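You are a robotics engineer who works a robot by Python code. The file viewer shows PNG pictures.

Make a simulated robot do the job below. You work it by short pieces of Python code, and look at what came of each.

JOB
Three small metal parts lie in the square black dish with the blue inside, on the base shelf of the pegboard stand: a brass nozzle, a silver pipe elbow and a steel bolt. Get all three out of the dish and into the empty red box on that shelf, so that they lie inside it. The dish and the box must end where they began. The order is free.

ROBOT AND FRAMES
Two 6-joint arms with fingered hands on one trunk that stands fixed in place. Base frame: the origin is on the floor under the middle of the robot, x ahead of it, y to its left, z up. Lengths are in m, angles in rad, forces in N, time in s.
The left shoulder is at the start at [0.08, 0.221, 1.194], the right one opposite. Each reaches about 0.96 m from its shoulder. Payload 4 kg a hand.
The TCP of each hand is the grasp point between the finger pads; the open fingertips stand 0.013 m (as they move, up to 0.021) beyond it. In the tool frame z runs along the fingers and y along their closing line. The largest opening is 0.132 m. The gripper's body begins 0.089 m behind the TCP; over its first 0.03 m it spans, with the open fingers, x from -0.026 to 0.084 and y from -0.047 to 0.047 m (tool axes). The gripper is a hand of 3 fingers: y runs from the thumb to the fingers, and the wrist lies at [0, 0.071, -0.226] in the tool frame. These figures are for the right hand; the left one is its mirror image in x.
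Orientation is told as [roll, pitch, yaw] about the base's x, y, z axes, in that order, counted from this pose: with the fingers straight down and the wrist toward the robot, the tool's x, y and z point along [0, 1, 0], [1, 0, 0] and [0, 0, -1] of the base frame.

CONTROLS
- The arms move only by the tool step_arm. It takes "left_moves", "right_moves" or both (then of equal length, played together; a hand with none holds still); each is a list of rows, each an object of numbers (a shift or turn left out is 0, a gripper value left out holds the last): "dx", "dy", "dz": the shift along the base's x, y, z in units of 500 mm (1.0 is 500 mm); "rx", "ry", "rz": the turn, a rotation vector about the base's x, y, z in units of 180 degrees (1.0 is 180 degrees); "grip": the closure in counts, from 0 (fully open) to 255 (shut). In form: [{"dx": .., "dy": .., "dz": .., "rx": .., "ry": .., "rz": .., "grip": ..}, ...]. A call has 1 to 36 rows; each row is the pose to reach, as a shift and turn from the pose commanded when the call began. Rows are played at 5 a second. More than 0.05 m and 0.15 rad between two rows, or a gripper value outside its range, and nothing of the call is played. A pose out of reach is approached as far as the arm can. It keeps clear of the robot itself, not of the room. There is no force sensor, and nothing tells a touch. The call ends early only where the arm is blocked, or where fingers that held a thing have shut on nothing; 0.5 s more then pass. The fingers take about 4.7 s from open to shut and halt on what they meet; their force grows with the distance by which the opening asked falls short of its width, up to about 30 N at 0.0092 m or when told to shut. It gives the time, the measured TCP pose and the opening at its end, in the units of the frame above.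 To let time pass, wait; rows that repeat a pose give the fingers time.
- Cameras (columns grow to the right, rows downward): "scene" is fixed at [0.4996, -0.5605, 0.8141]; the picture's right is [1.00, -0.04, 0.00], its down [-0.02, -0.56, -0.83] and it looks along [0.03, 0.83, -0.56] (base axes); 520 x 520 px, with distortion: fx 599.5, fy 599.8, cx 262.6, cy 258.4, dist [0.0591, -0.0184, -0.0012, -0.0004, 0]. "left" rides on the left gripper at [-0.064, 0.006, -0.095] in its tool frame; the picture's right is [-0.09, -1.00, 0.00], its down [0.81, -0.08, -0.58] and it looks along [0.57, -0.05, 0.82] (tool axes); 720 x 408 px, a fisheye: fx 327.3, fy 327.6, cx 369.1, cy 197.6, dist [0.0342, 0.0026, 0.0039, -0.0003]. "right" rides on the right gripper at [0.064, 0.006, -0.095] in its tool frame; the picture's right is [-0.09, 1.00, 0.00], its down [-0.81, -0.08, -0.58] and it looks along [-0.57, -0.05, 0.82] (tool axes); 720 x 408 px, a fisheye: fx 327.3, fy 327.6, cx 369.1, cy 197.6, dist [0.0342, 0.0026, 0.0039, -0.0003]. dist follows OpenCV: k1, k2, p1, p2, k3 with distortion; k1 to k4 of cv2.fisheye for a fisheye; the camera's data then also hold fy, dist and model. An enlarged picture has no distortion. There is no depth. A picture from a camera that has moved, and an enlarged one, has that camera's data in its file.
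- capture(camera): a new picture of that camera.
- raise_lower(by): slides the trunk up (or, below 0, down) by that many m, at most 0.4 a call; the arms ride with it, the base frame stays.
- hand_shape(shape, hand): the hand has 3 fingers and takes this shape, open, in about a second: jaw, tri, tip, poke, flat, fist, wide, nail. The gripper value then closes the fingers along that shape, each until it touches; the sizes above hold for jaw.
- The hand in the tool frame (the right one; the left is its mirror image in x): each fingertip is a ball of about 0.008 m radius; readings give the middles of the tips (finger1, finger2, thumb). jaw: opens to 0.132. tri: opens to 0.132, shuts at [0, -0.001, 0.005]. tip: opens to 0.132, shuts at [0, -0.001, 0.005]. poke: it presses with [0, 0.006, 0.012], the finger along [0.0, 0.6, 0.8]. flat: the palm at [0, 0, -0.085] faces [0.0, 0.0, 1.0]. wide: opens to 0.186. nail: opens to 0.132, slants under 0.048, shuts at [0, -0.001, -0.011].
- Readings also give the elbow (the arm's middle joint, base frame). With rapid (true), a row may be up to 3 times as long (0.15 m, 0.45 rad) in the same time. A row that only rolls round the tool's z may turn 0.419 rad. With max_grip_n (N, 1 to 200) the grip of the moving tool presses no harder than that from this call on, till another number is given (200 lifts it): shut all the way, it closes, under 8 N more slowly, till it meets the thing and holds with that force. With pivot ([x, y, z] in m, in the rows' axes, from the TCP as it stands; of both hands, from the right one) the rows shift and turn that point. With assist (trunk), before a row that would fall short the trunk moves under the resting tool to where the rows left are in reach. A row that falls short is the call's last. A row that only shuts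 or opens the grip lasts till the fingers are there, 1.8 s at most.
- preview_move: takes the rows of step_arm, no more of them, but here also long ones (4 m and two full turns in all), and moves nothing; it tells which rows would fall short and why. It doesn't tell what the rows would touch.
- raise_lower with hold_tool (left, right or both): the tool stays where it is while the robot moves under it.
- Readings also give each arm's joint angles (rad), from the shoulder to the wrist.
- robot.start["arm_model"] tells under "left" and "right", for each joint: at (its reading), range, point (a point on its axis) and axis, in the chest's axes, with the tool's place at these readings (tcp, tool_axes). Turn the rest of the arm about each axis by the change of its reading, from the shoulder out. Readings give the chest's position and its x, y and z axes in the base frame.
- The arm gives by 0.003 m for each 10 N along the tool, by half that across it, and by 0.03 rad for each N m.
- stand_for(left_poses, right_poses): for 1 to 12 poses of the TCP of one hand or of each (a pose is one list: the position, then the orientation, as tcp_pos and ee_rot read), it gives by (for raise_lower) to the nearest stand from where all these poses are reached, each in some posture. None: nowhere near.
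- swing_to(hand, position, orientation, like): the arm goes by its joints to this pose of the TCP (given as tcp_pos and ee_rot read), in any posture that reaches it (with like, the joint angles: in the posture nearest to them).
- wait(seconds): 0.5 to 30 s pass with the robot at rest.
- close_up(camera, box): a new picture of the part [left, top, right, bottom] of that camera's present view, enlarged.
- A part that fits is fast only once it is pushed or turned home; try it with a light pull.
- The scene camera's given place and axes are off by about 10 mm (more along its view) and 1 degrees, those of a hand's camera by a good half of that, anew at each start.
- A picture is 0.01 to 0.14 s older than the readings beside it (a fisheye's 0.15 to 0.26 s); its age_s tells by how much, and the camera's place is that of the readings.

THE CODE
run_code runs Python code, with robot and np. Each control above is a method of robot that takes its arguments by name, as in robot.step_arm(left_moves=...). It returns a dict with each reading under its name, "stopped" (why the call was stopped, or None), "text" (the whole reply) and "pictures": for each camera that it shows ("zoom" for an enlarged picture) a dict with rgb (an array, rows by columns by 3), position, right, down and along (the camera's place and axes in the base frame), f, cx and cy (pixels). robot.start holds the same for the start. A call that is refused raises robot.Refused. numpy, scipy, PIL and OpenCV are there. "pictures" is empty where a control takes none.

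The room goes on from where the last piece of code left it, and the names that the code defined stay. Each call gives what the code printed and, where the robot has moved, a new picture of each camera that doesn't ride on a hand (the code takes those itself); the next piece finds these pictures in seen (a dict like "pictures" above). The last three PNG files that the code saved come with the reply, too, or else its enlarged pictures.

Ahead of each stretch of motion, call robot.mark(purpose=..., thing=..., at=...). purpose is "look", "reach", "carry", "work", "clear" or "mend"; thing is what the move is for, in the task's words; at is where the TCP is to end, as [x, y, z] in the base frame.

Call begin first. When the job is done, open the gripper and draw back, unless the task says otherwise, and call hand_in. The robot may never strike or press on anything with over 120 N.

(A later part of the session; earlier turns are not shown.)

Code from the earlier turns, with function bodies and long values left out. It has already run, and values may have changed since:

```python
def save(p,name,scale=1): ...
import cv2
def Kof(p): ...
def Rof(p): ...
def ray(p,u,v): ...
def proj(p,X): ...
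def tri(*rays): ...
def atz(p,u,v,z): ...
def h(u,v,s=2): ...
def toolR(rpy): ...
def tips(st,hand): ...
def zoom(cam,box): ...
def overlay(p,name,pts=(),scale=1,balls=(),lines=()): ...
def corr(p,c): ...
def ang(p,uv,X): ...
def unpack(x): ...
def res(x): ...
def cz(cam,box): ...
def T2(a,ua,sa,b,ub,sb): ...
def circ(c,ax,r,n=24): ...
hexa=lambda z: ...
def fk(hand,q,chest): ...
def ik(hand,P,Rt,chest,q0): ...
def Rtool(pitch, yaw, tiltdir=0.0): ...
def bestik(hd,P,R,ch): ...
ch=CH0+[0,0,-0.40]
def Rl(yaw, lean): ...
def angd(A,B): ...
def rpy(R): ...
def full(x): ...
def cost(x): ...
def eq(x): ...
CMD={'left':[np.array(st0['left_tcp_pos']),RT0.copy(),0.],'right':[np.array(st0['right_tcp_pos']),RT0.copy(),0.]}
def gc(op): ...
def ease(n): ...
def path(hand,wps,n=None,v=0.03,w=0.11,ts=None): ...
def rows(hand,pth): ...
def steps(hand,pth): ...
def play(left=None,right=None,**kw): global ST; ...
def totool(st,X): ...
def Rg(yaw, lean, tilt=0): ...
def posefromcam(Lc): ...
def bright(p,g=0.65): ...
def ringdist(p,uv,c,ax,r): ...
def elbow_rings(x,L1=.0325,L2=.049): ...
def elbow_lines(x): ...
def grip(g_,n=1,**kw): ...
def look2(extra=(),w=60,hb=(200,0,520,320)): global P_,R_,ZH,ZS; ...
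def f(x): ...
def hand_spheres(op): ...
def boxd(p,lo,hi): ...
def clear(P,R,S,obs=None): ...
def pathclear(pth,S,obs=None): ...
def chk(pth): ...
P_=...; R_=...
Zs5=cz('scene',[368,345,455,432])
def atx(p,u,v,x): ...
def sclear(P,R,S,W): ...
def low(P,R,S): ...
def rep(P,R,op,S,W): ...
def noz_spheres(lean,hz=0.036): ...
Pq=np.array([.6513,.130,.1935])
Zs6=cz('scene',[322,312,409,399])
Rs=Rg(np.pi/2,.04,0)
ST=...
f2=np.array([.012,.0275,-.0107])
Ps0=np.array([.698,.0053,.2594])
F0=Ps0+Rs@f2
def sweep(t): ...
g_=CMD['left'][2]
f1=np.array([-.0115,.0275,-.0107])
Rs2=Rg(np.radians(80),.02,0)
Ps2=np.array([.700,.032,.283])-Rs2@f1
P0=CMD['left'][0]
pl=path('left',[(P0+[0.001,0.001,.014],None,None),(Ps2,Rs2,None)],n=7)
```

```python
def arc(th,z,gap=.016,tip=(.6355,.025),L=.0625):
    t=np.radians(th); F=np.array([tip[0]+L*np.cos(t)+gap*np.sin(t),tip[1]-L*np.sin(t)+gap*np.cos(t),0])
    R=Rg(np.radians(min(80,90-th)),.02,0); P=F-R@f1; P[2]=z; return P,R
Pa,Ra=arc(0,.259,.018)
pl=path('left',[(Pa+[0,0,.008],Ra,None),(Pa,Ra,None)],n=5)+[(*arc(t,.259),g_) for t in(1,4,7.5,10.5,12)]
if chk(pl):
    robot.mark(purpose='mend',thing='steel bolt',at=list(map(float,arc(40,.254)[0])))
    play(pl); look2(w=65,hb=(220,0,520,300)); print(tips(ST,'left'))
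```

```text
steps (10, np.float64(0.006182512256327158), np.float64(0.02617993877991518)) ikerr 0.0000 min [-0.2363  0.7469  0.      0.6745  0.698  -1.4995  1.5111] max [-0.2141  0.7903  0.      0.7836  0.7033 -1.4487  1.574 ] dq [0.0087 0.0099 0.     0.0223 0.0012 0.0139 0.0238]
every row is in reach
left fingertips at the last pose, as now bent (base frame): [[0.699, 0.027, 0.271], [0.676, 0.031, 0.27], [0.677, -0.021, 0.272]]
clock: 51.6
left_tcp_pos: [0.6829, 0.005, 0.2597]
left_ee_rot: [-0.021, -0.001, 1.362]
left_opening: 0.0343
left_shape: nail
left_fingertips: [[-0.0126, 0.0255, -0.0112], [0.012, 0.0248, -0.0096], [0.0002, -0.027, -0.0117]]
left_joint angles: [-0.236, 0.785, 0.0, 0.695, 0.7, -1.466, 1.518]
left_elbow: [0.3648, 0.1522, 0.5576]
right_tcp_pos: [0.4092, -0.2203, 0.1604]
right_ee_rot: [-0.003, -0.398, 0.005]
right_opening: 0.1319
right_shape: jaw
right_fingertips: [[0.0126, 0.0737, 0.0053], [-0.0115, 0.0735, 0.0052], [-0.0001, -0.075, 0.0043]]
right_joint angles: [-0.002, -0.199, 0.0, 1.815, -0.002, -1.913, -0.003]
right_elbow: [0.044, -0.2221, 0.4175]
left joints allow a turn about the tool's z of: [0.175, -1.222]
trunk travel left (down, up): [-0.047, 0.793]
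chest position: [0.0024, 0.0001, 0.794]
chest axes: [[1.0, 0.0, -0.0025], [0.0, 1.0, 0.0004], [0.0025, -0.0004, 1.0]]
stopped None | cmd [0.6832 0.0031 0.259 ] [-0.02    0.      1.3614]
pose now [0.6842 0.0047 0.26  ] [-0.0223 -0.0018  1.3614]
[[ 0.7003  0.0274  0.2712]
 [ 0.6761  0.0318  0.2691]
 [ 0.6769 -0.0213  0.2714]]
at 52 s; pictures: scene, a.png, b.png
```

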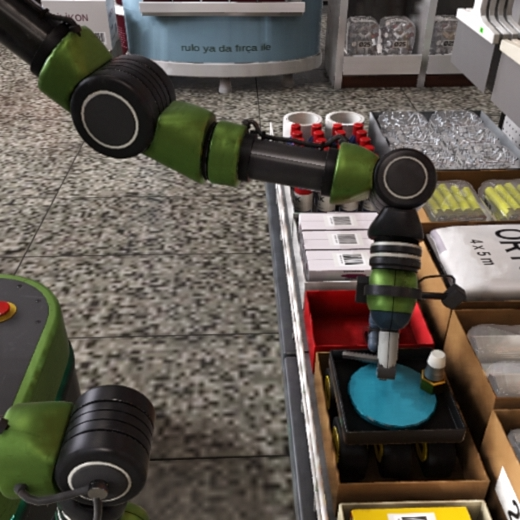

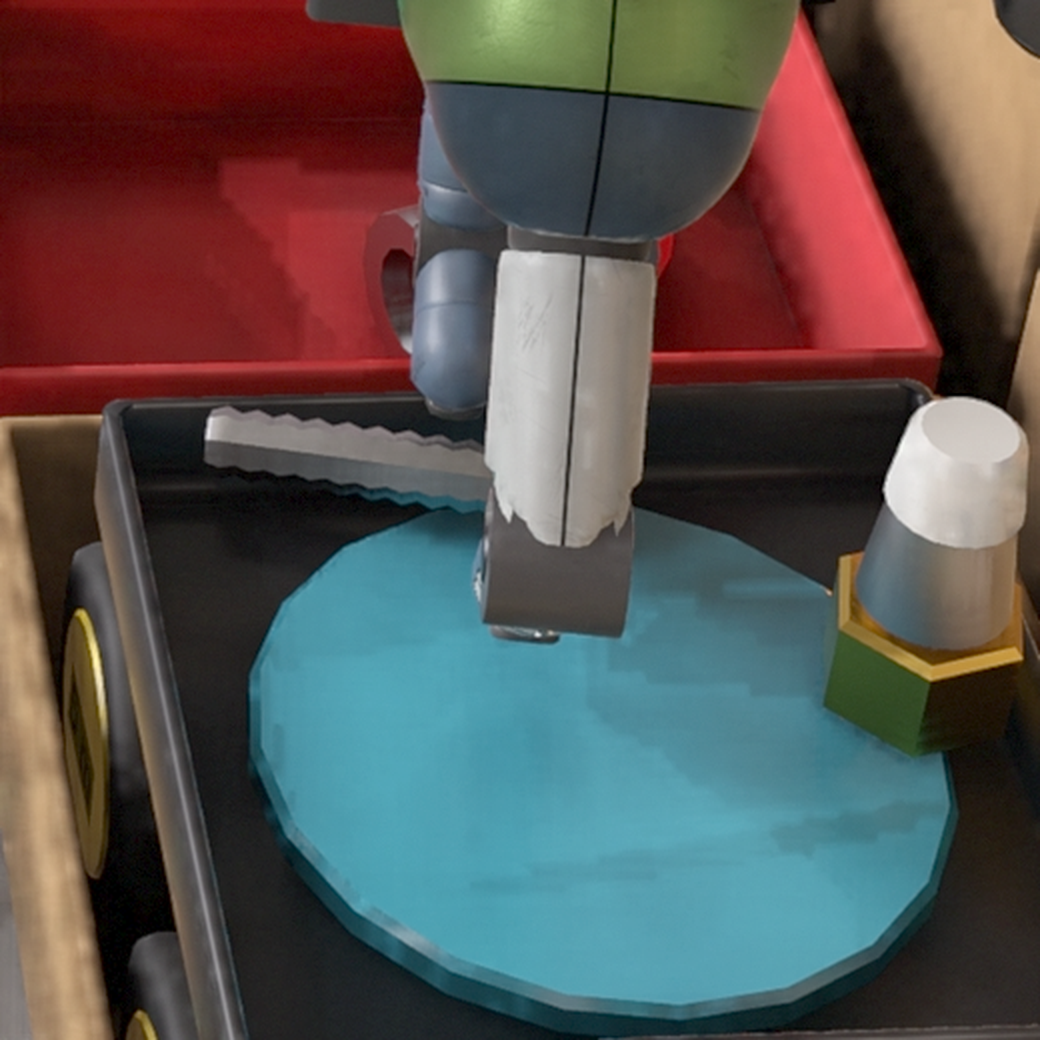

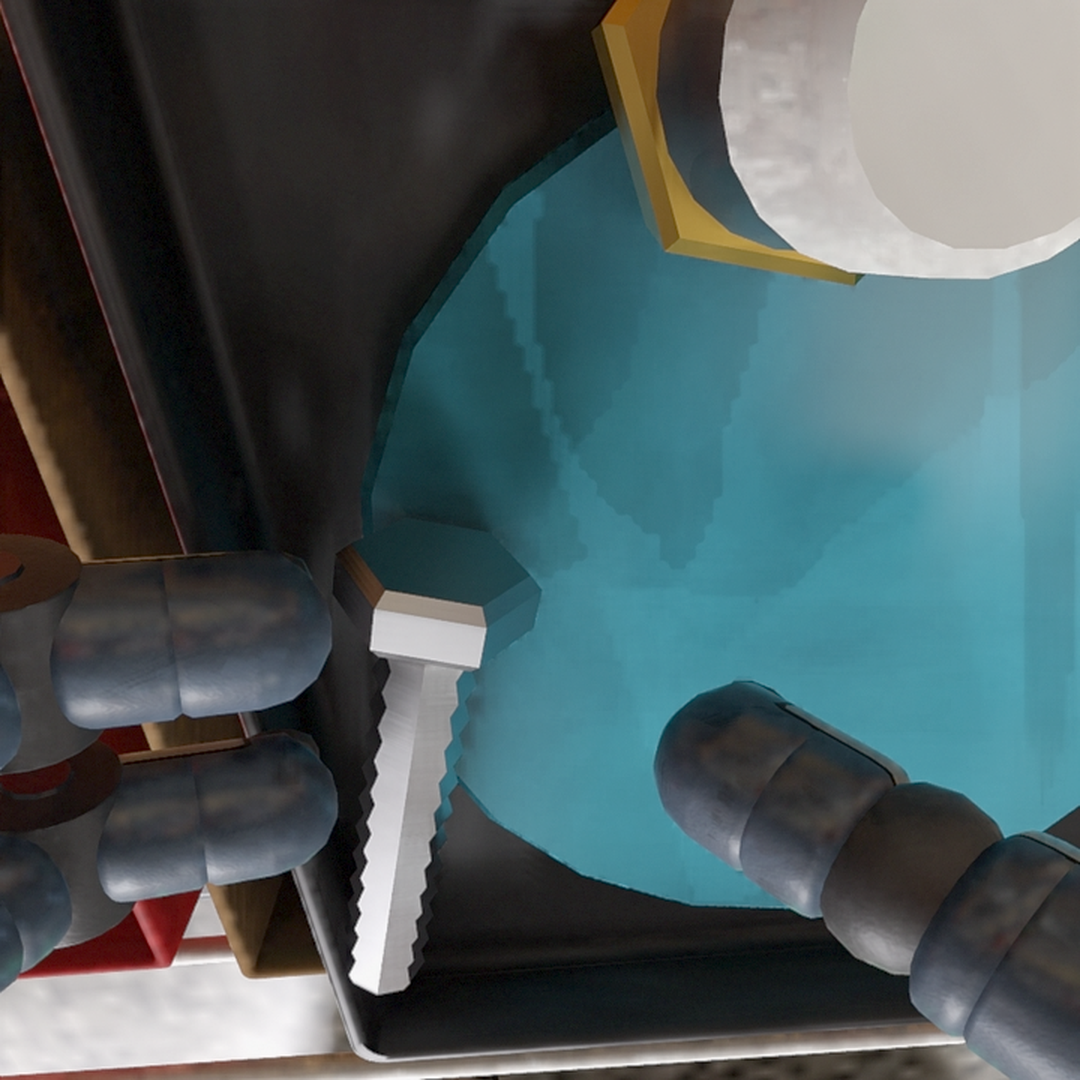

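```python
print('head top',[atz(ZH,*h(*q_,1.5),.2705) for q_ in [(373,609),(486,625),(481,668),(370,650)]])
print('tip',T2(ZS,(210,437),2,ZH,(381,968),1.5), atz(ZS,*h(210,437),.2575),atz(ZS,*h(470,477),.26))
print('f1',atz(ZH,*h(246,634,1.5),.2712))
def arc2(th,z,yaw):
    t=np.radians(th); L=.0625; gap=.0175; tip=(.6365,.028)
    F=np.array([tip[0]+L*np.cos(t)+gap*np.sin(t),tip[1]-L*np.sin(t)+gap*np.cos(t),0])
    R=Rg(np.radians(yaw),.02,0); P=F-R@f1; P[2]=z; return P,R,F
for a in [(16,.259,78),(25,.258,70),(35,.2565,60),(42,.2555,54)]:
    P,R,F=arc2(*a); print(a,P,F,ik('left',P,R,ch,ST['left_joint angles']))
```

```text
head top [array([0.6996, 0.0152, 0.2705]), array([0.6966, 0.0044, 0.2705]), array([0.6918, 0.0056, 0.2705]), array([0.6951, 0.0165, 0.2705])]
tip (array([0.6363, 0.0287, 0.2581]), np.float64(0.0002)) [0.6365 0.0291 0.2575] [0.6773 0.0156 0.26  ]
f1 [0.6986 0.0281 0.2712]
(16, 0.259, 78) [0.6846 0.003  0.259 ] [0.7014 0.0276 0.    ] (array([-0.2359,  0.7987,  0.    ,  0.6589,  0.7038, -1.453 ,  1.506 ]), np.float64(2.3923500173875128e-14))
(25, 0.258, 70) [ 0.6805 -0.0045  0.258 ] [0.7005 0.0174 0.    ] (array([-0.2486,  0.8518,  0.    ,  0.5548,  0.6989, -1.4952,  1.3764]), np.float64(2.1722554019650807e-13))
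(35, 0.2565, 60) [ 0.6742 -0.0117  0.2565] [0.6977 0.0065 0.    ] (array([-0.2641,  0.9348,  0.    ,  0.3869,  0.6767, -1.5287,  1.202 ]), np.float64(2.2756306949465912e-09))
(42, 0.2555, 54) [ 0.6694 -0.0164  0.2555] [ 0.6947 -0.0008  0.    ] (array([-0.276 ,  1.0194,  0.    ,  0.2112,  0.6562, -1.5095,  1.0747]), np.float64(0.0007143876275354763))
at 52 s; pictures: none, as the robot has not moved
```

```python
def arc3(s):
    th=16+26*s; t=np.radians(th); L=.0615; gap=.0175; tip=(.6365,.028)
    F=np.array([tip[0]+L*np.cos(t)+gap*np.sin(t),tip[1]-L*np.sin(t)+gap*np.cos(t),0])
    R=Rg(np.radians(78-23*s),.02+.04*s,0); P=F-R@f1; P[2]=.259-.0035*s; return P,R,g_
pl=[arc3(s) for s in ease(9)]
if chk(pl):
    robot.mark(purpose='mend',thing='steel bolt',at=list(map(float,pl[-1][0])))
    play(pl); look2(w=60,hb=(220,0,520,300)); print(tips(ST,'left'))
```

```text
steps (9, np.float64(0.004328978545601927), np.float64(0.07005191477202805)) ikerr 0.0000 min [-0.2708  0.785   0.      0.5015  0.6712 -1.5921  1.1487] max [-0.236   0.8748  0.      0.695   0.7034 -1.4611  1.518 ] dq [0.0061 0.0144 0.     0.0307 0.0071 0.0234 0.0626]
every row is in reach
left fingertips at the last pose, as now bent (base frame): [[0.692, -0.001, 0.268], [0.673, 0.013, 0.266], [0.653, -0.036, 0.268]]
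clock: 53.8
left_tcp_pos: [0.668, -0.0142, 0.2567]
left_ee_rot: [-0.061, -0.001, 0.961]
left_opening: 0.0345
left_shape: nail
left_fingertips: [[-0.0126, 0.0255, -0.0112], [0.012, 0.0248, -0.0096], [0.0002, -0.027, -0.0117]]
left_joint angles: [-0.269, 0.86, 0.0, 0.541, 0.67, -1.606, 1.161]
left_elbow: [0.3778, 0.1396, 0.5778]
right_tcp_pos: [0.4092, -0.2203, 0.1604]
right_ee_rot: [-0.003, -0.398, 0.005]
right_opening: 0.1319
right_shape: jaw
right_fingertips: [[0.0126, 0.0737, 0.0053], [-0.0115, 0.0735, 0.0052], [-0.0001, -0.075, 0.0043]]
right_joint angles: [-0.002, -0.199, 0.0, 1.815, -0.002, -1.913, -0.003]
right_elbow: [0.044, -0.2221, 0.4175]
left joints allow a turn about the tool's z of: [0.175, -1.571]
trunk travel left (down, up): [-0.047, 0.793]
chest position: [0.0024, 0.0001, 0.794]
chest axes: [[1.0, 0.0, -0.0025], [0.0, 1.0, 0.0005], [0.0025, -0.0005, 1.0]]
stopped None | cmd [ 0.6693 -0.0165  0.2555] [-0.06   -0.      0.9599]
pose now [ 0.6699 -0.0142  0.255 ] [-0.063  -0.002   0.9601]
[[ 0.6923 -0.0001  0.2687]
 [ 0.6719  0.0133  0.2656]
 [ 0.6518 -0.0358  0.2683]]
at 54 s; pictures: scene, a.png, b.png
```

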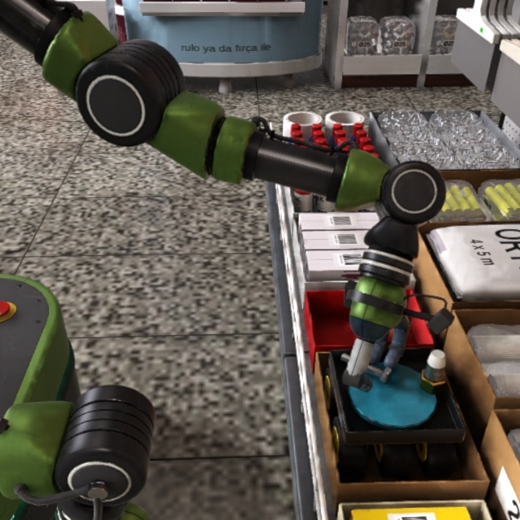

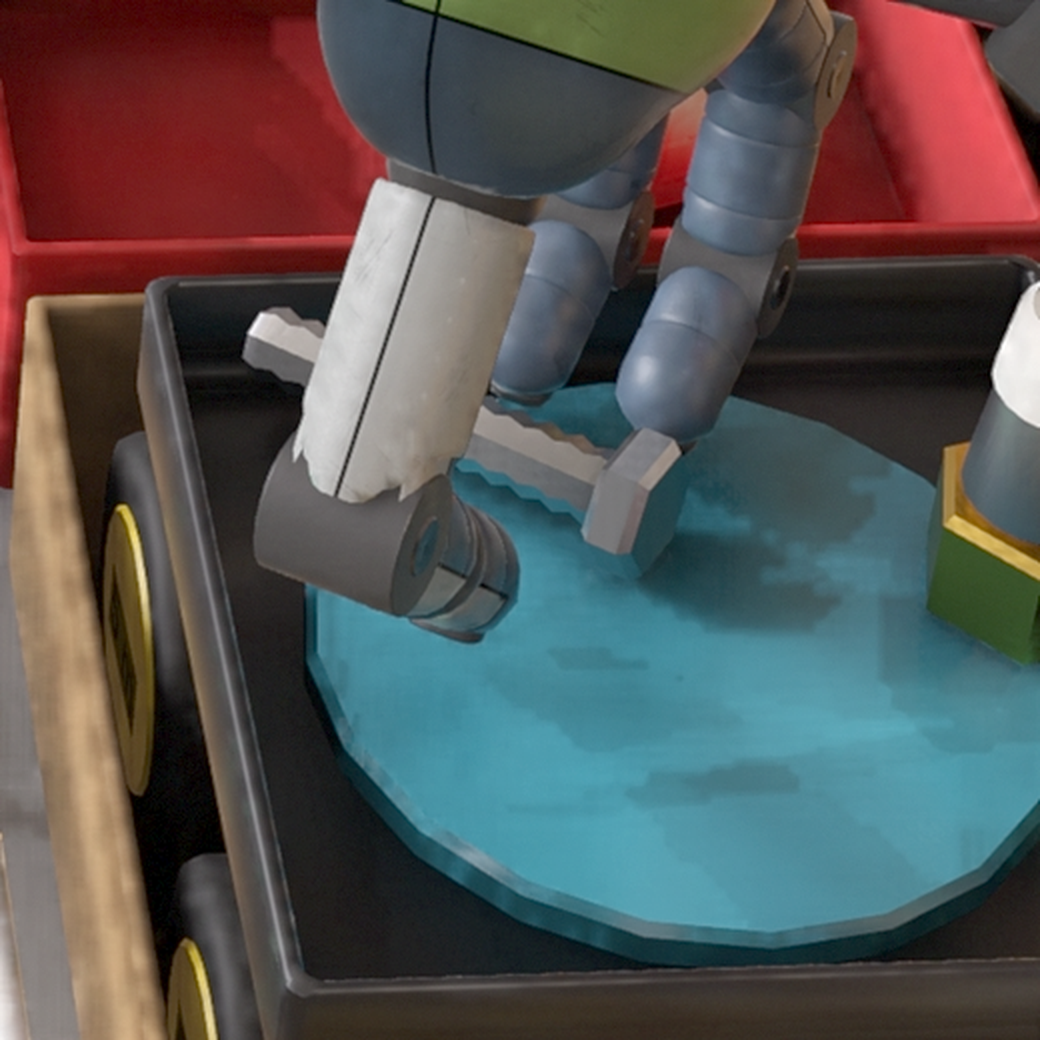

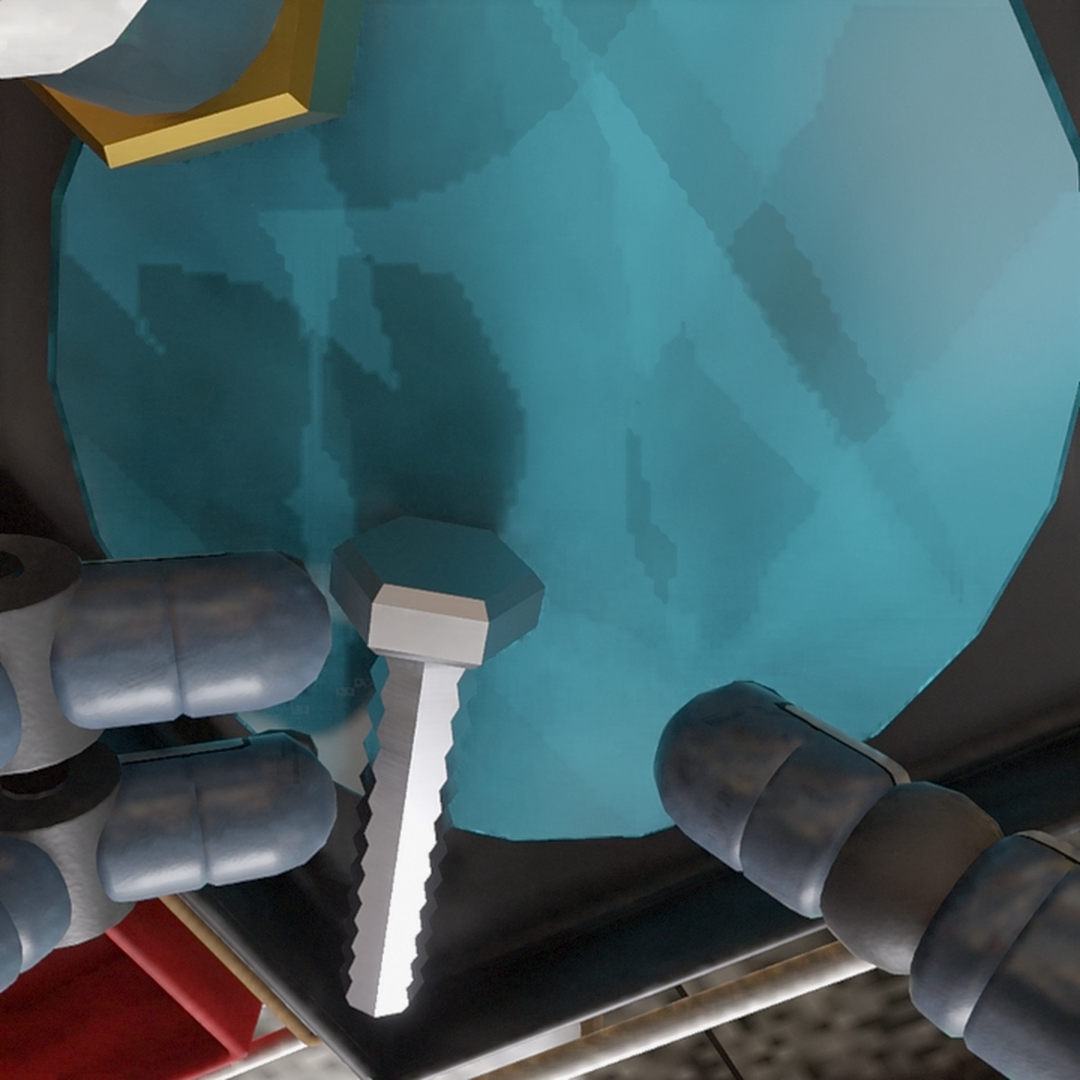

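```python
print('head',T2(ZS,(672,438),2,ZH,(372,603),1.5),T2(ZS,(634,485),2,ZH,(488,621),1.5),T2(ZS,(606,473),2,ZH,(482,665),1.5),T2(ZS,(645,427),2,ZH,(369,647),1.5),T2(ZS,(616,554),2,ZH,(545,589),1.5))
print('tip',T2(ZS,(254,340),2,ZH,(380,992),1.5),T2(ZS,(267,312),2,ZH,(375,1016),1.5))
print('f1',T2(ZS,(670,387),2,ZH,(246,634),1.5),'f2',T2(ZS,(528,345),2,ZH,(262,810),1.5),'thumb',T2(ZS,(460,575),2,ZH,(738,765),1.5))
print('noz',T2(Zs5,(647,297),2,ZH,(110,168),1.5),T2(Zs5,(645,403),2,ZH,(309,111),1.5),T2(Zs5,(623,517),2,ZH,(345,115),1.5))
print('disc edge',[atz(ZH,*h(*q_,1.5),.252) for q_ in [(335,785),(450,828),(520,838),(640,833),(240,716)]])
print('shank',atz(ZS,*h(520,457),.259),atz(ZH,*h(408,770,1.5),.259))
```

```text
head (array([ 0.6897, -0.0122,  0.2705]), np.float64(0.0001)) (array([ 0.6824, -0.0204,  0.2694]), np.float64(0.0)) (array([ 0.6788, -0.0176,  0.2694]), np.float64(0.0002)) (array([ 0.6861, -0.0094,  0.2704]), np.float64(0.0001)) (array([ 0.6796, -0.0252,  0.2607]), np.float64(0.0003))
tip (array([0.635 , 0.0264, 0.2555]), np.float64(0.0001)) (array([0.6364, 0.0254, 0.2618]), np.float64(0.0002))
f1 (array([0.6924, 0.0011, 0.2681]), np.float64(0.0001)) f2 (array([0.6737, 0.0141, 0.2655]), np.float64(0.0006)) thumb (array([ 0.6544, -0.0347,  0.2672]), np.float64(0.0004))
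noz (array([ 0.7287, -0.0153,  0.2705]), np.float64(0.0003)) (array([ 0.7245, -0.0303,  0.2701]), np.float64(0.0005)) (array([ 0.7247, -0.0302,  0.2533]), np.float64(0.0006))
disc edge [array([0.6656, 0.0131, 0.252 ]), array([0.6526, 0.004 , 0.252 ]), array([ 0.6467, -0.0031,  0.252 ]), array([ 0.6396, -0.0173,  0.252 ]), array([0.6796, 0.0172, 0.252 ])]
shank [ 0.6701 -0.0037  0.259 ] [0.6665 0.0005 0.259 ]
at 54 s; pictures: none, as the robot has not moved
```

```python
Rb2=Rg(np.radians(50.4),.05,-.01); Pb2=np.array([.6613,-.0078,.249])
pl=path('left',[([.6626,-.0093,.2545],Rb2,gc(0.033)),(Pb2,Rb2,gc(0.025))],n=6,ts=[1,1])
if chk(pl):
    robot.mark(purpose='mend',thing='steel bolt',at=list(map(float,Pb2)))
    play(pl); look2(w=60,hb=(220,0,520,300)); print(tips(ST,'left'))
```

```text
steps (6, np.float64(0.004593408744273092), np.float64(0.041262397548744535)) ikerr 0.0000 min [-0.2692  0.86    0.      0.4606  0.6545 -1.6472  1.0671] max [-0.261   0.8846  0.      0.541   0.67   -1.6036  1.161 ] dq [0.0038 0.0168 0.     0.0439 0.0077 0.0263 0.0354]
every row is in reach
left fingertips at the last pose, as now bent (base frame): [[0.686, 0.006, 0.261], [0.667, 0.021, 0.259], [0.644, -0.026, 0.262]]
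clock: 55.8
left_tcp_pos: [0.6616, -0.0066, 0.2514]
left_ee_rot: [-0.052, 0.004, 0.882]
left_opening: 0.025
left_shape: nail
left_fingertips: [[-0.0121, 0.0196, -0.0107], [0.0118, 0.0203, -0.0114], [0.0006, -0.0217, -0.0118]]
left_joint angles: [-0.262, 0.869, 0.0, 0.511, 0.649, -1.653, 1.086]
left_elbow: [0.3777, 0.1424, 0.5824]
right_tcp_pos: [0.4092, -0.2203, 0.1605]
right_ee_rot: [-0.003, -0.398, 0.005]
right_opening: 0.1319
right_shape: jaw
right_fingertips: [[0.0126, 0.0737, 0.0053], [-0.0115, 0.0735, 0.0052], [-0.0001, -0.075, 0.0043]]
right_joint angles: [-0.002, -0.199, 0.0, 1.813, -0.002, -1.913, -0.003]
right_elbow: [0.044, -0.2221, 0.4175]
left joints allow a turn about the tool's z of: [0.0, -1.745]
trunk travel left (down, up): [-0.047, 0.793]
chest position: [0.0019, 0.0001, 0.794]
chest axes: [[1.0, 0.0, -0.0019], [0.0, 1.0, 0.0005], [0.0019, -0.0005, 1.0]]
stopped None | cmd [ 0.6613 -0.0078  0.249 ] [-0.05    0.01    0.8796]
pose now [ 0.6636 -0.0075  0.2507] [-0.0521  0.0018  0.8791]
[[ 0.683   0.0012  0.2626]
 [ 0.665   0.017   0.2621]
 [ 0.6469 -0.0225  0.2632]]
at 56 s; pictures: scene, a.png, b.png
```

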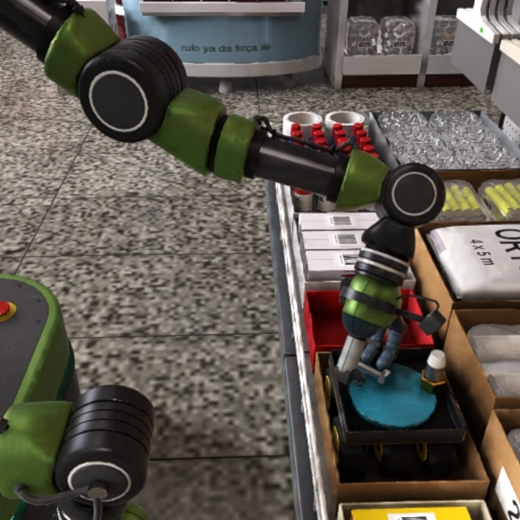

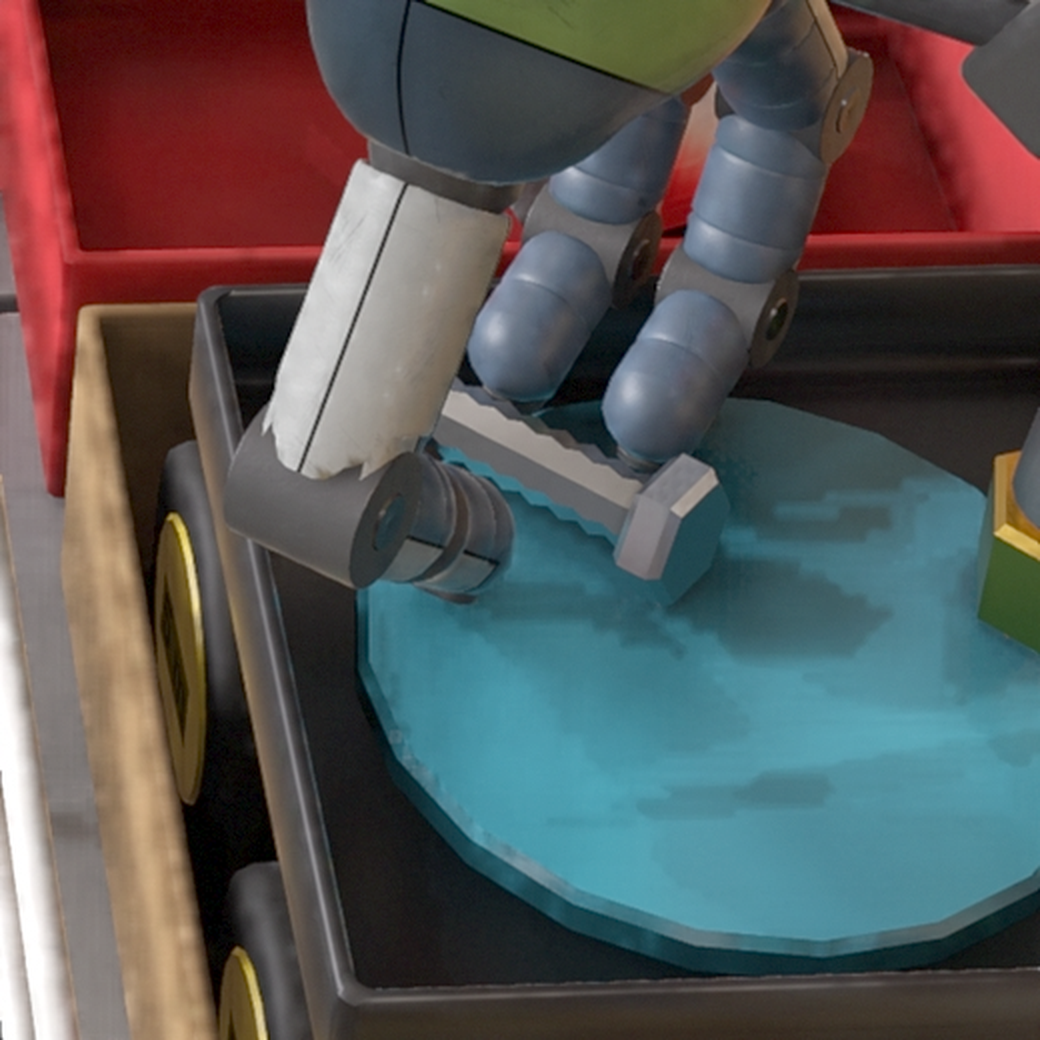

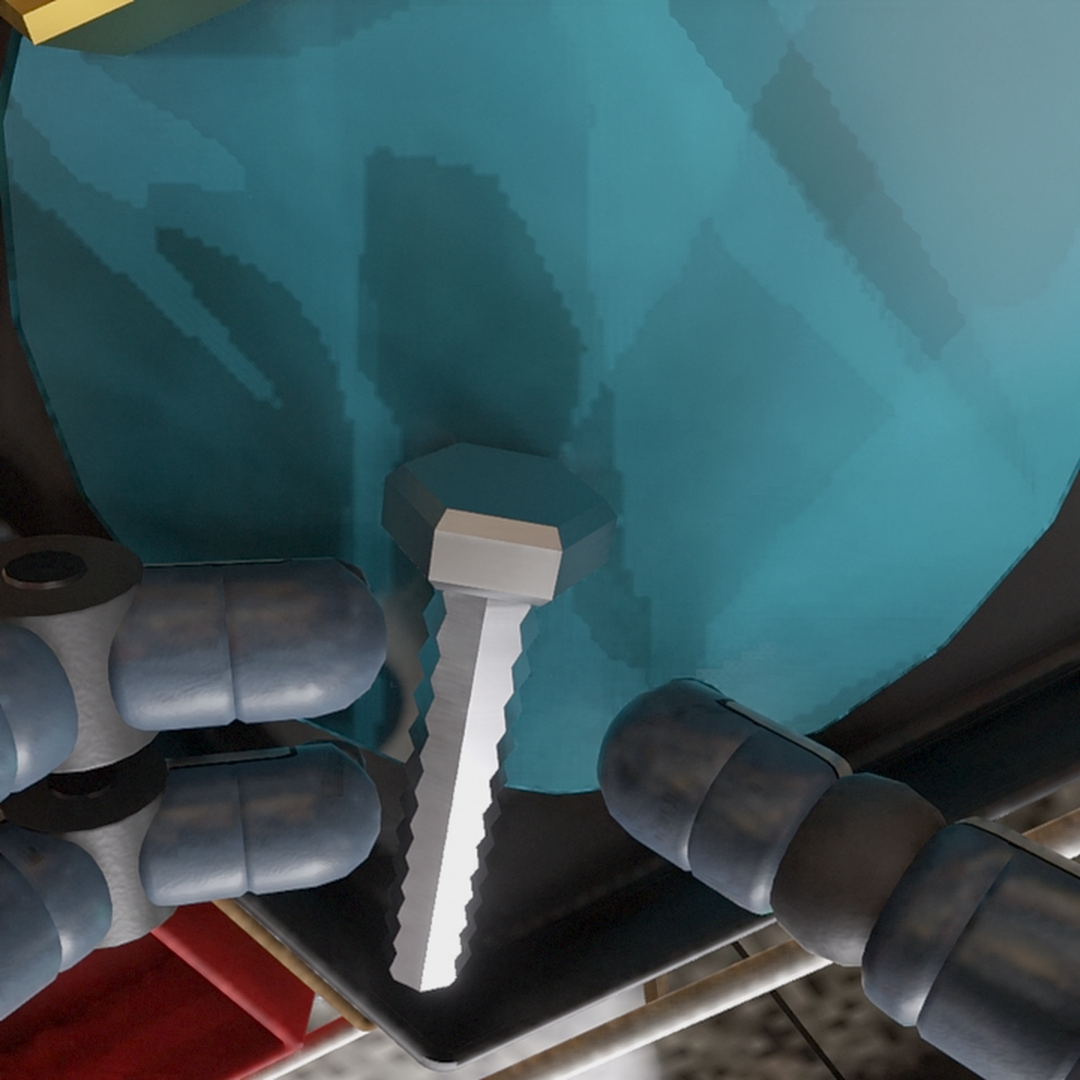

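```python
robot.mark(purpose='mend',thing='steel bolt',at=list(map(float,Pb2)))
grip(255,max_grip_n=5)
```

```text
clock: 57.0
left_tcp_pos: [0.6631, -0.0066, 0.2531]
left_ee_rot: [-0.052, -0.001, 0.881]
left_opening: 0.0123
left_shape: nail
left_fingertips: [[-0.0118, 0.0136, -0.0101], [0.012, 0.0168, -0.0116], [0.0001, -0.014, -0.0118]]
left_joint angles: [-0.26, 0.867, 0.0, 0.513, 0.648, -1.653, 1.086]
left_elbow: [0.3777, 0.1424, 0.5824]
right_tcp_pos: [0.4092, -0.2203, 0.1604]
right_ee_rot: [-0.003, -0.398, 0.003]
right_opening: 0.1319
right_shape: jaw
right_fingertips: [[0.0126, 0.0737, 0.0053], [-0.0115, 0.0735, 0.0052], [-0.0001, -0.075, 0.0043]]
right_joint angles: [-0.002, -0.199, 0.0, 1.813, -0.002, -1.913, -0.003]
right_elbow: [0.044, -0.2221, 0.4175]
left joints allow a turn about the tool's z of: [0.0, -1.745]
trunk travel left (down, up): [-0.047, 0.793]
chest position: [0.0019, 0.0001, 0.794]
chest axes: [[1.0, -0.0001, -0.0019], [0.0001, 1.0, 0.0005], [0.0019, -0.0005, 1.0]]
stopped None | cmd [ 0.6613 -0.0078  0.249 ] [-0.05    0.01    0.8796]
at 57 s; pictures: scene
```

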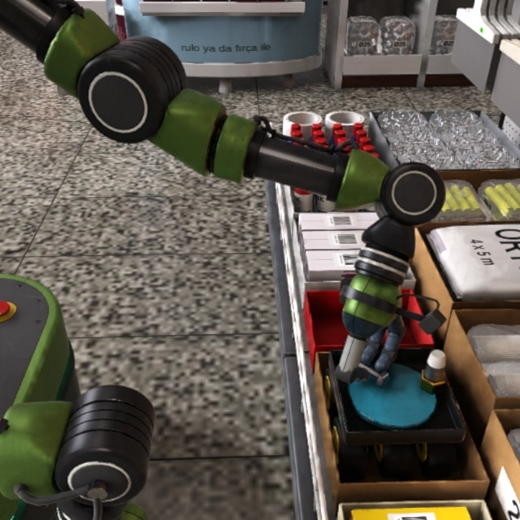

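```python
look2(w=60,hb=(220,0,520,300))
```

```text
pose now [ 0.6645 -0.0067  0.2523] [-0.0523 -0.0008  0.8803]
at 57 s; pictures: a.png, b.png
```

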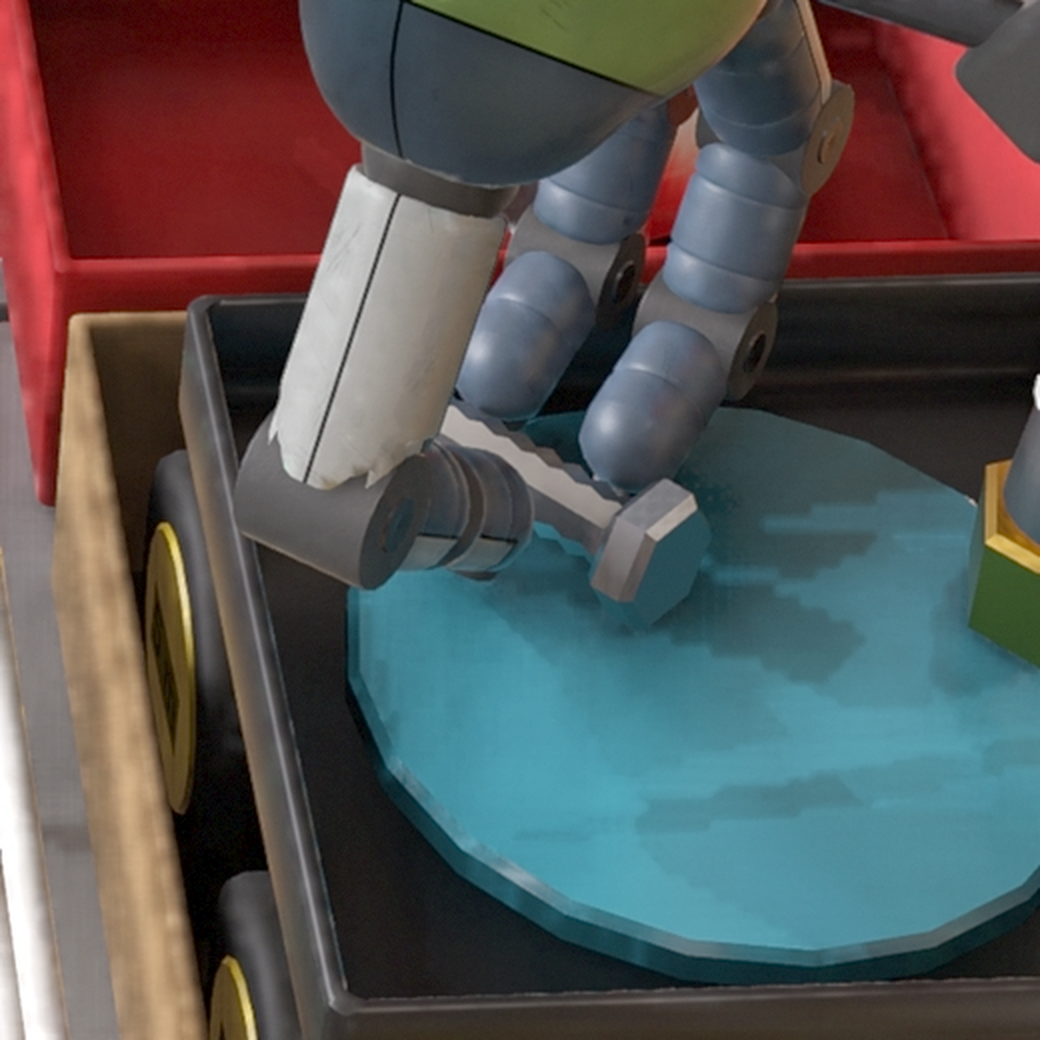

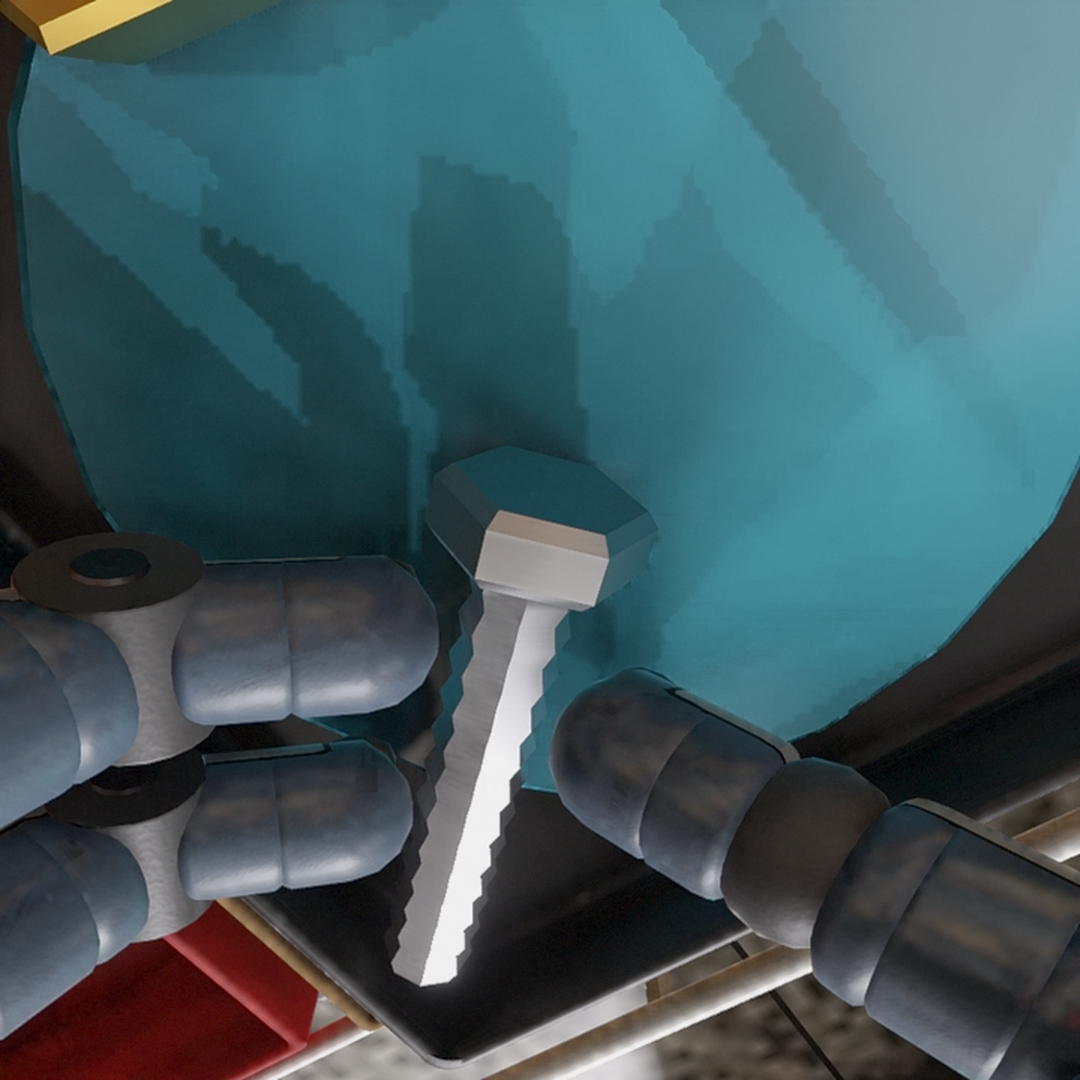

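```python
robot.mark(purpose='carry',thing='steel bolt',at=list(map(float,Pq)))
play([(Pb2+[0,0,d],Rb2,255.) for d in (.001,.002,.003,.004,.007,.012,.019,.025,.028)])
look2(w=60,hb=(220,0,520,300))
```

```text
clock: 59.3
left_tcp_pos: [0.6603, -0.0071, 0.2773]
left_ee_rot: [-0.052, 0.011, 0.881]
left_opening: 0.0115
left_shape: nail
left_fingertips: [[-0.0118, 0.0136, -0.0101], [0.0116, 0.0157, -0.0096], [0.0001, -0.014, -0.0118]]
left_joint angles: [-0.258, 0.817, 0.0, 0.684, 0.665, -1.752, 1.161]
left_elbow: [0.3693, 0.143, 0.5642]
right_tcp_pos: [0.4092, -0.2203, 0.1604]
right_ee_rot: [-0.003, -0.398, 0.003]
right_opening: 0.1319
right_shape: jaw
right_fingertips: [[0.0126, 0.0737, 0.0053], [-0.0115, 0.0735, 0.0052], [-0.0001, -0.075, 0.0043]]
right_joint angles: [-0.002, -0.199, 0.0, 1.815, -0.002, -1.913, -0.003]
right_elbow: [0.044, -0.2221, 0.4175]
left joints allow a turn about the tool's z of: [0.349, -1.745]
trunk travel left (down, up): [-0.047, 0.793]
chest position: [0.0024, 0.0001, 0.794]
chest axes: [[1.0, 0.0, -0.0025], [0.0, 1.0, 0.0005], [0.0025, -0.0005, 1.0]]
stopped None | cmd [ 0.6613 -0.0078  0.277 ] [-0.05    0.01    0.8796]
pose now [ 0.6617 -0.0071  0.2767] [-0.0523  0.0093  0.8802]
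at 59 s; pictures: scene, a.png, b.png
```

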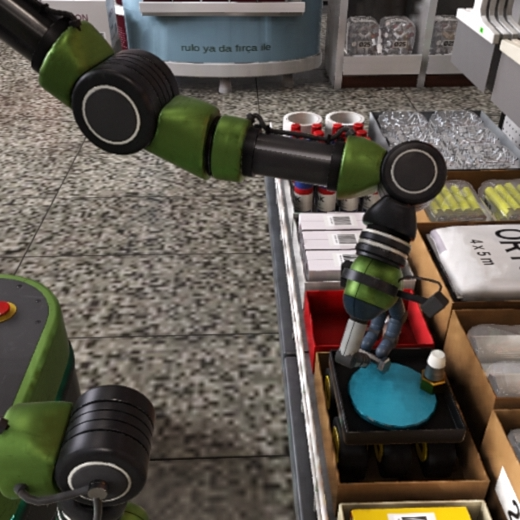

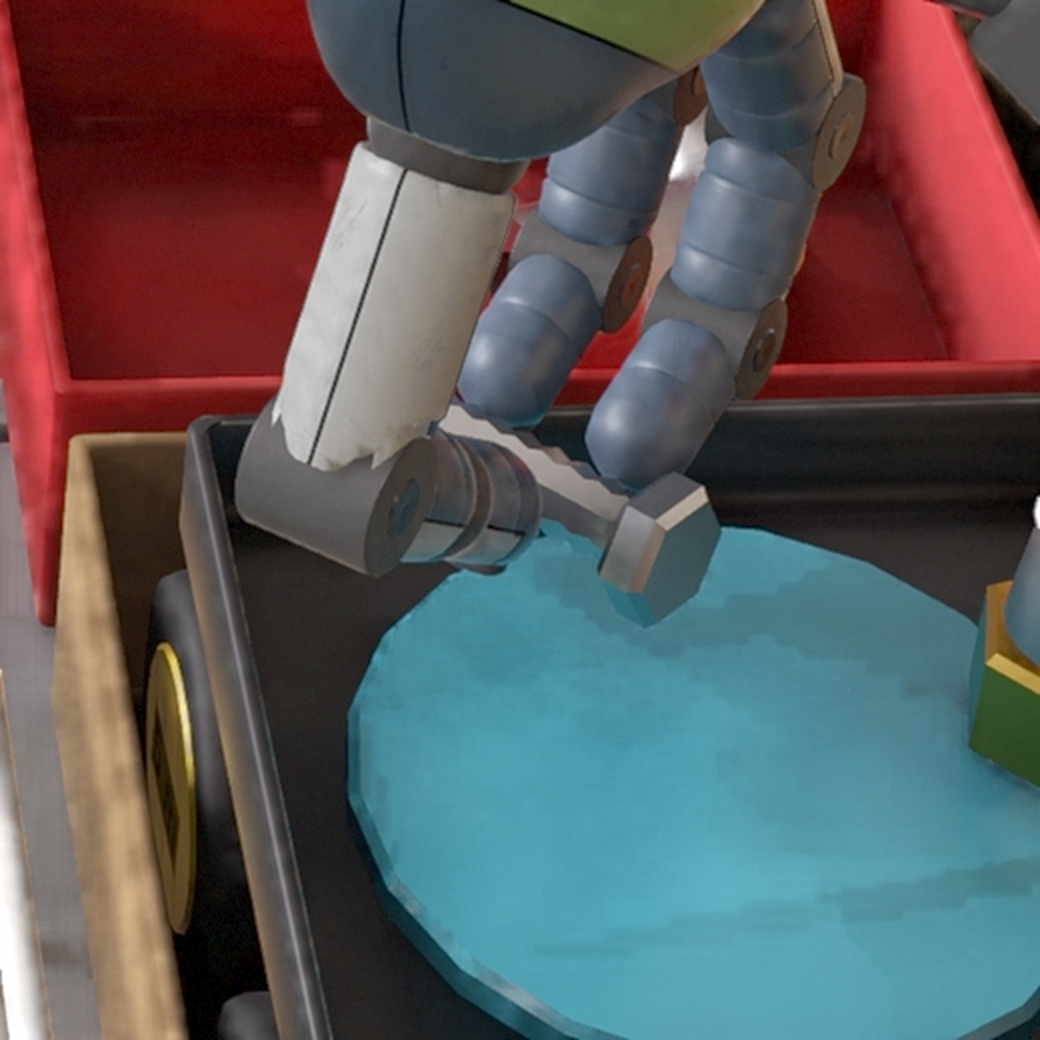

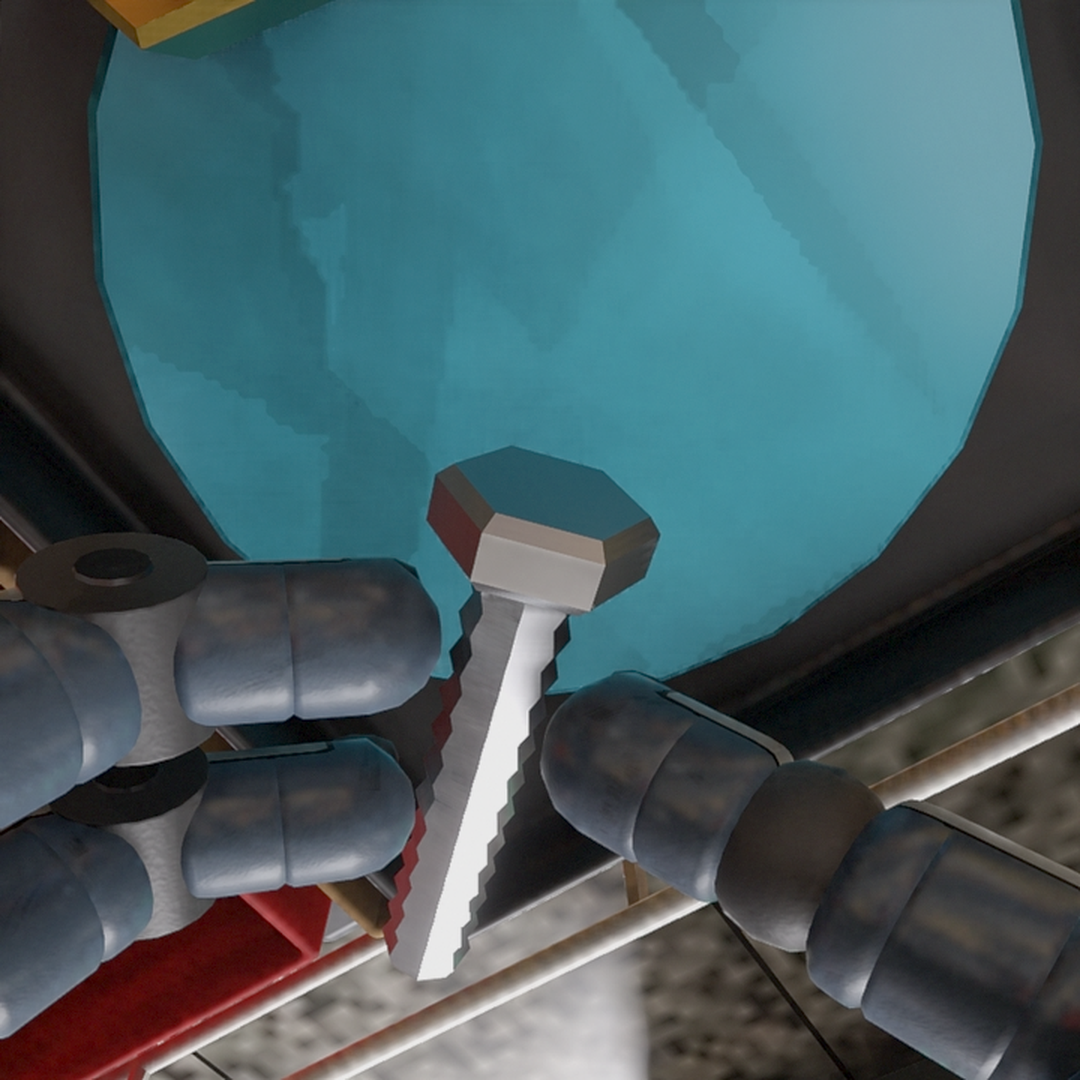

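```python
import time
ZHo,ZSo=ZH,ZS
hc=(T2(ZS,(700,485),2,ZH,(481,533),1.5),T2(ZS,(657,518),2,ZH,(605,563),1.5),T2(ZS,(628,502),2,ZH,(592,611),1.5)); print(hc,[totool(ST,x[0]) for x in hc])
time.sleep(1.5)
look2(w=60,hb=(220,0,520,300))
a=cv2.cvtColor(ZHo['rgb'].astype(np.uint8),cv2.COLOR_RGB2GRAY).astype(np.float32);b=cv2.cvtColor(ZH['rgb'].astype(np.uint8),cv2.COLOR_RGB2GRAY).astype(np.float32)
for nm,(x0,y0,x1,y1) in {'head':(270,280,460,420),'tip':(240,580,330,670),'thumb':(350,440,480,570),'f1':(180,360,300,490)}.items(): print(nm,cv2.phaseCorrelate(a[y0:y1,x0:x1],b[y0:y1,x0:x1]))
o,d=ray(ZH,*h(425,962,1.5)); ot=R_.T@(o-P_); dt=R_.T@d; print('tip',ot+dt*(0.038-ot[0])/dt[0])
for nm,a_,x_ in [('f1dip',(112,567),-.019),('thumbdip',(800,850),0)]:
    o,d=ray(ZH,*h(*a_,1.5)); ot=R_.T@(o-P_); dt=R_.T@d; print(nm,ot+dt*(x_-ot[0])/dt[0])
for nm,a_,x_ in [('tpip',(405,507),-.0095),('f1pip',(843,133),-.0195),('f1dip',(766,350),-.019)]:
    o,d=ray(ZS,*h(*a_,2)); ot=R_.T@(o-P_); dt=R_.T@d; print(nm,ot+dt*(x_-ot[0])/dt[0])
```

```text
((array([ 0.6828, -0.02  ,  0.2961]), np.float64(0.0002)), (array([ 0.675 , -0.0275,  0.297 ]), np.float64(0.0002)), (array([ 0.6716, -0.024 ,  0.2969]), np.float64(0.0003))) [array([-0.0265,  0.0042, -0.0175]), array([-0.0253, -0.0066, -0.0184]), array([-0.0205, -0.0061, -0.0185])]
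pose now [ 0.6617 -0.0071  0.2767] [-0.0523  0.0093  0.8802]
head ((0.033523334848865716, -0.011854189035005902), 0.9839032989823155)
tip ((0.015165998241542411, 0.0019191396979749697), 1.0064483463617018)
thumb ((0.4952328536384414, 0.48297515396932056), 1.0001533049909175)
f1 ((0.015857977097908815, 0.5136394066343399), 0.9887204827202691)
tip [ 0.038   0.0068 -0.0098]
f1dip [-0.019   0.0353 -0.0175]
thumbdip [ 0.     -0.0292 -0.0261]
tpip [-0.0095 -0.0553 -0.048 ]
f1pip [-0.0195  0.0545 -0.0465]
f1dip [-0.019   0.0363 -0.0176]
at 59 s; pictures: a.png, b.png
```

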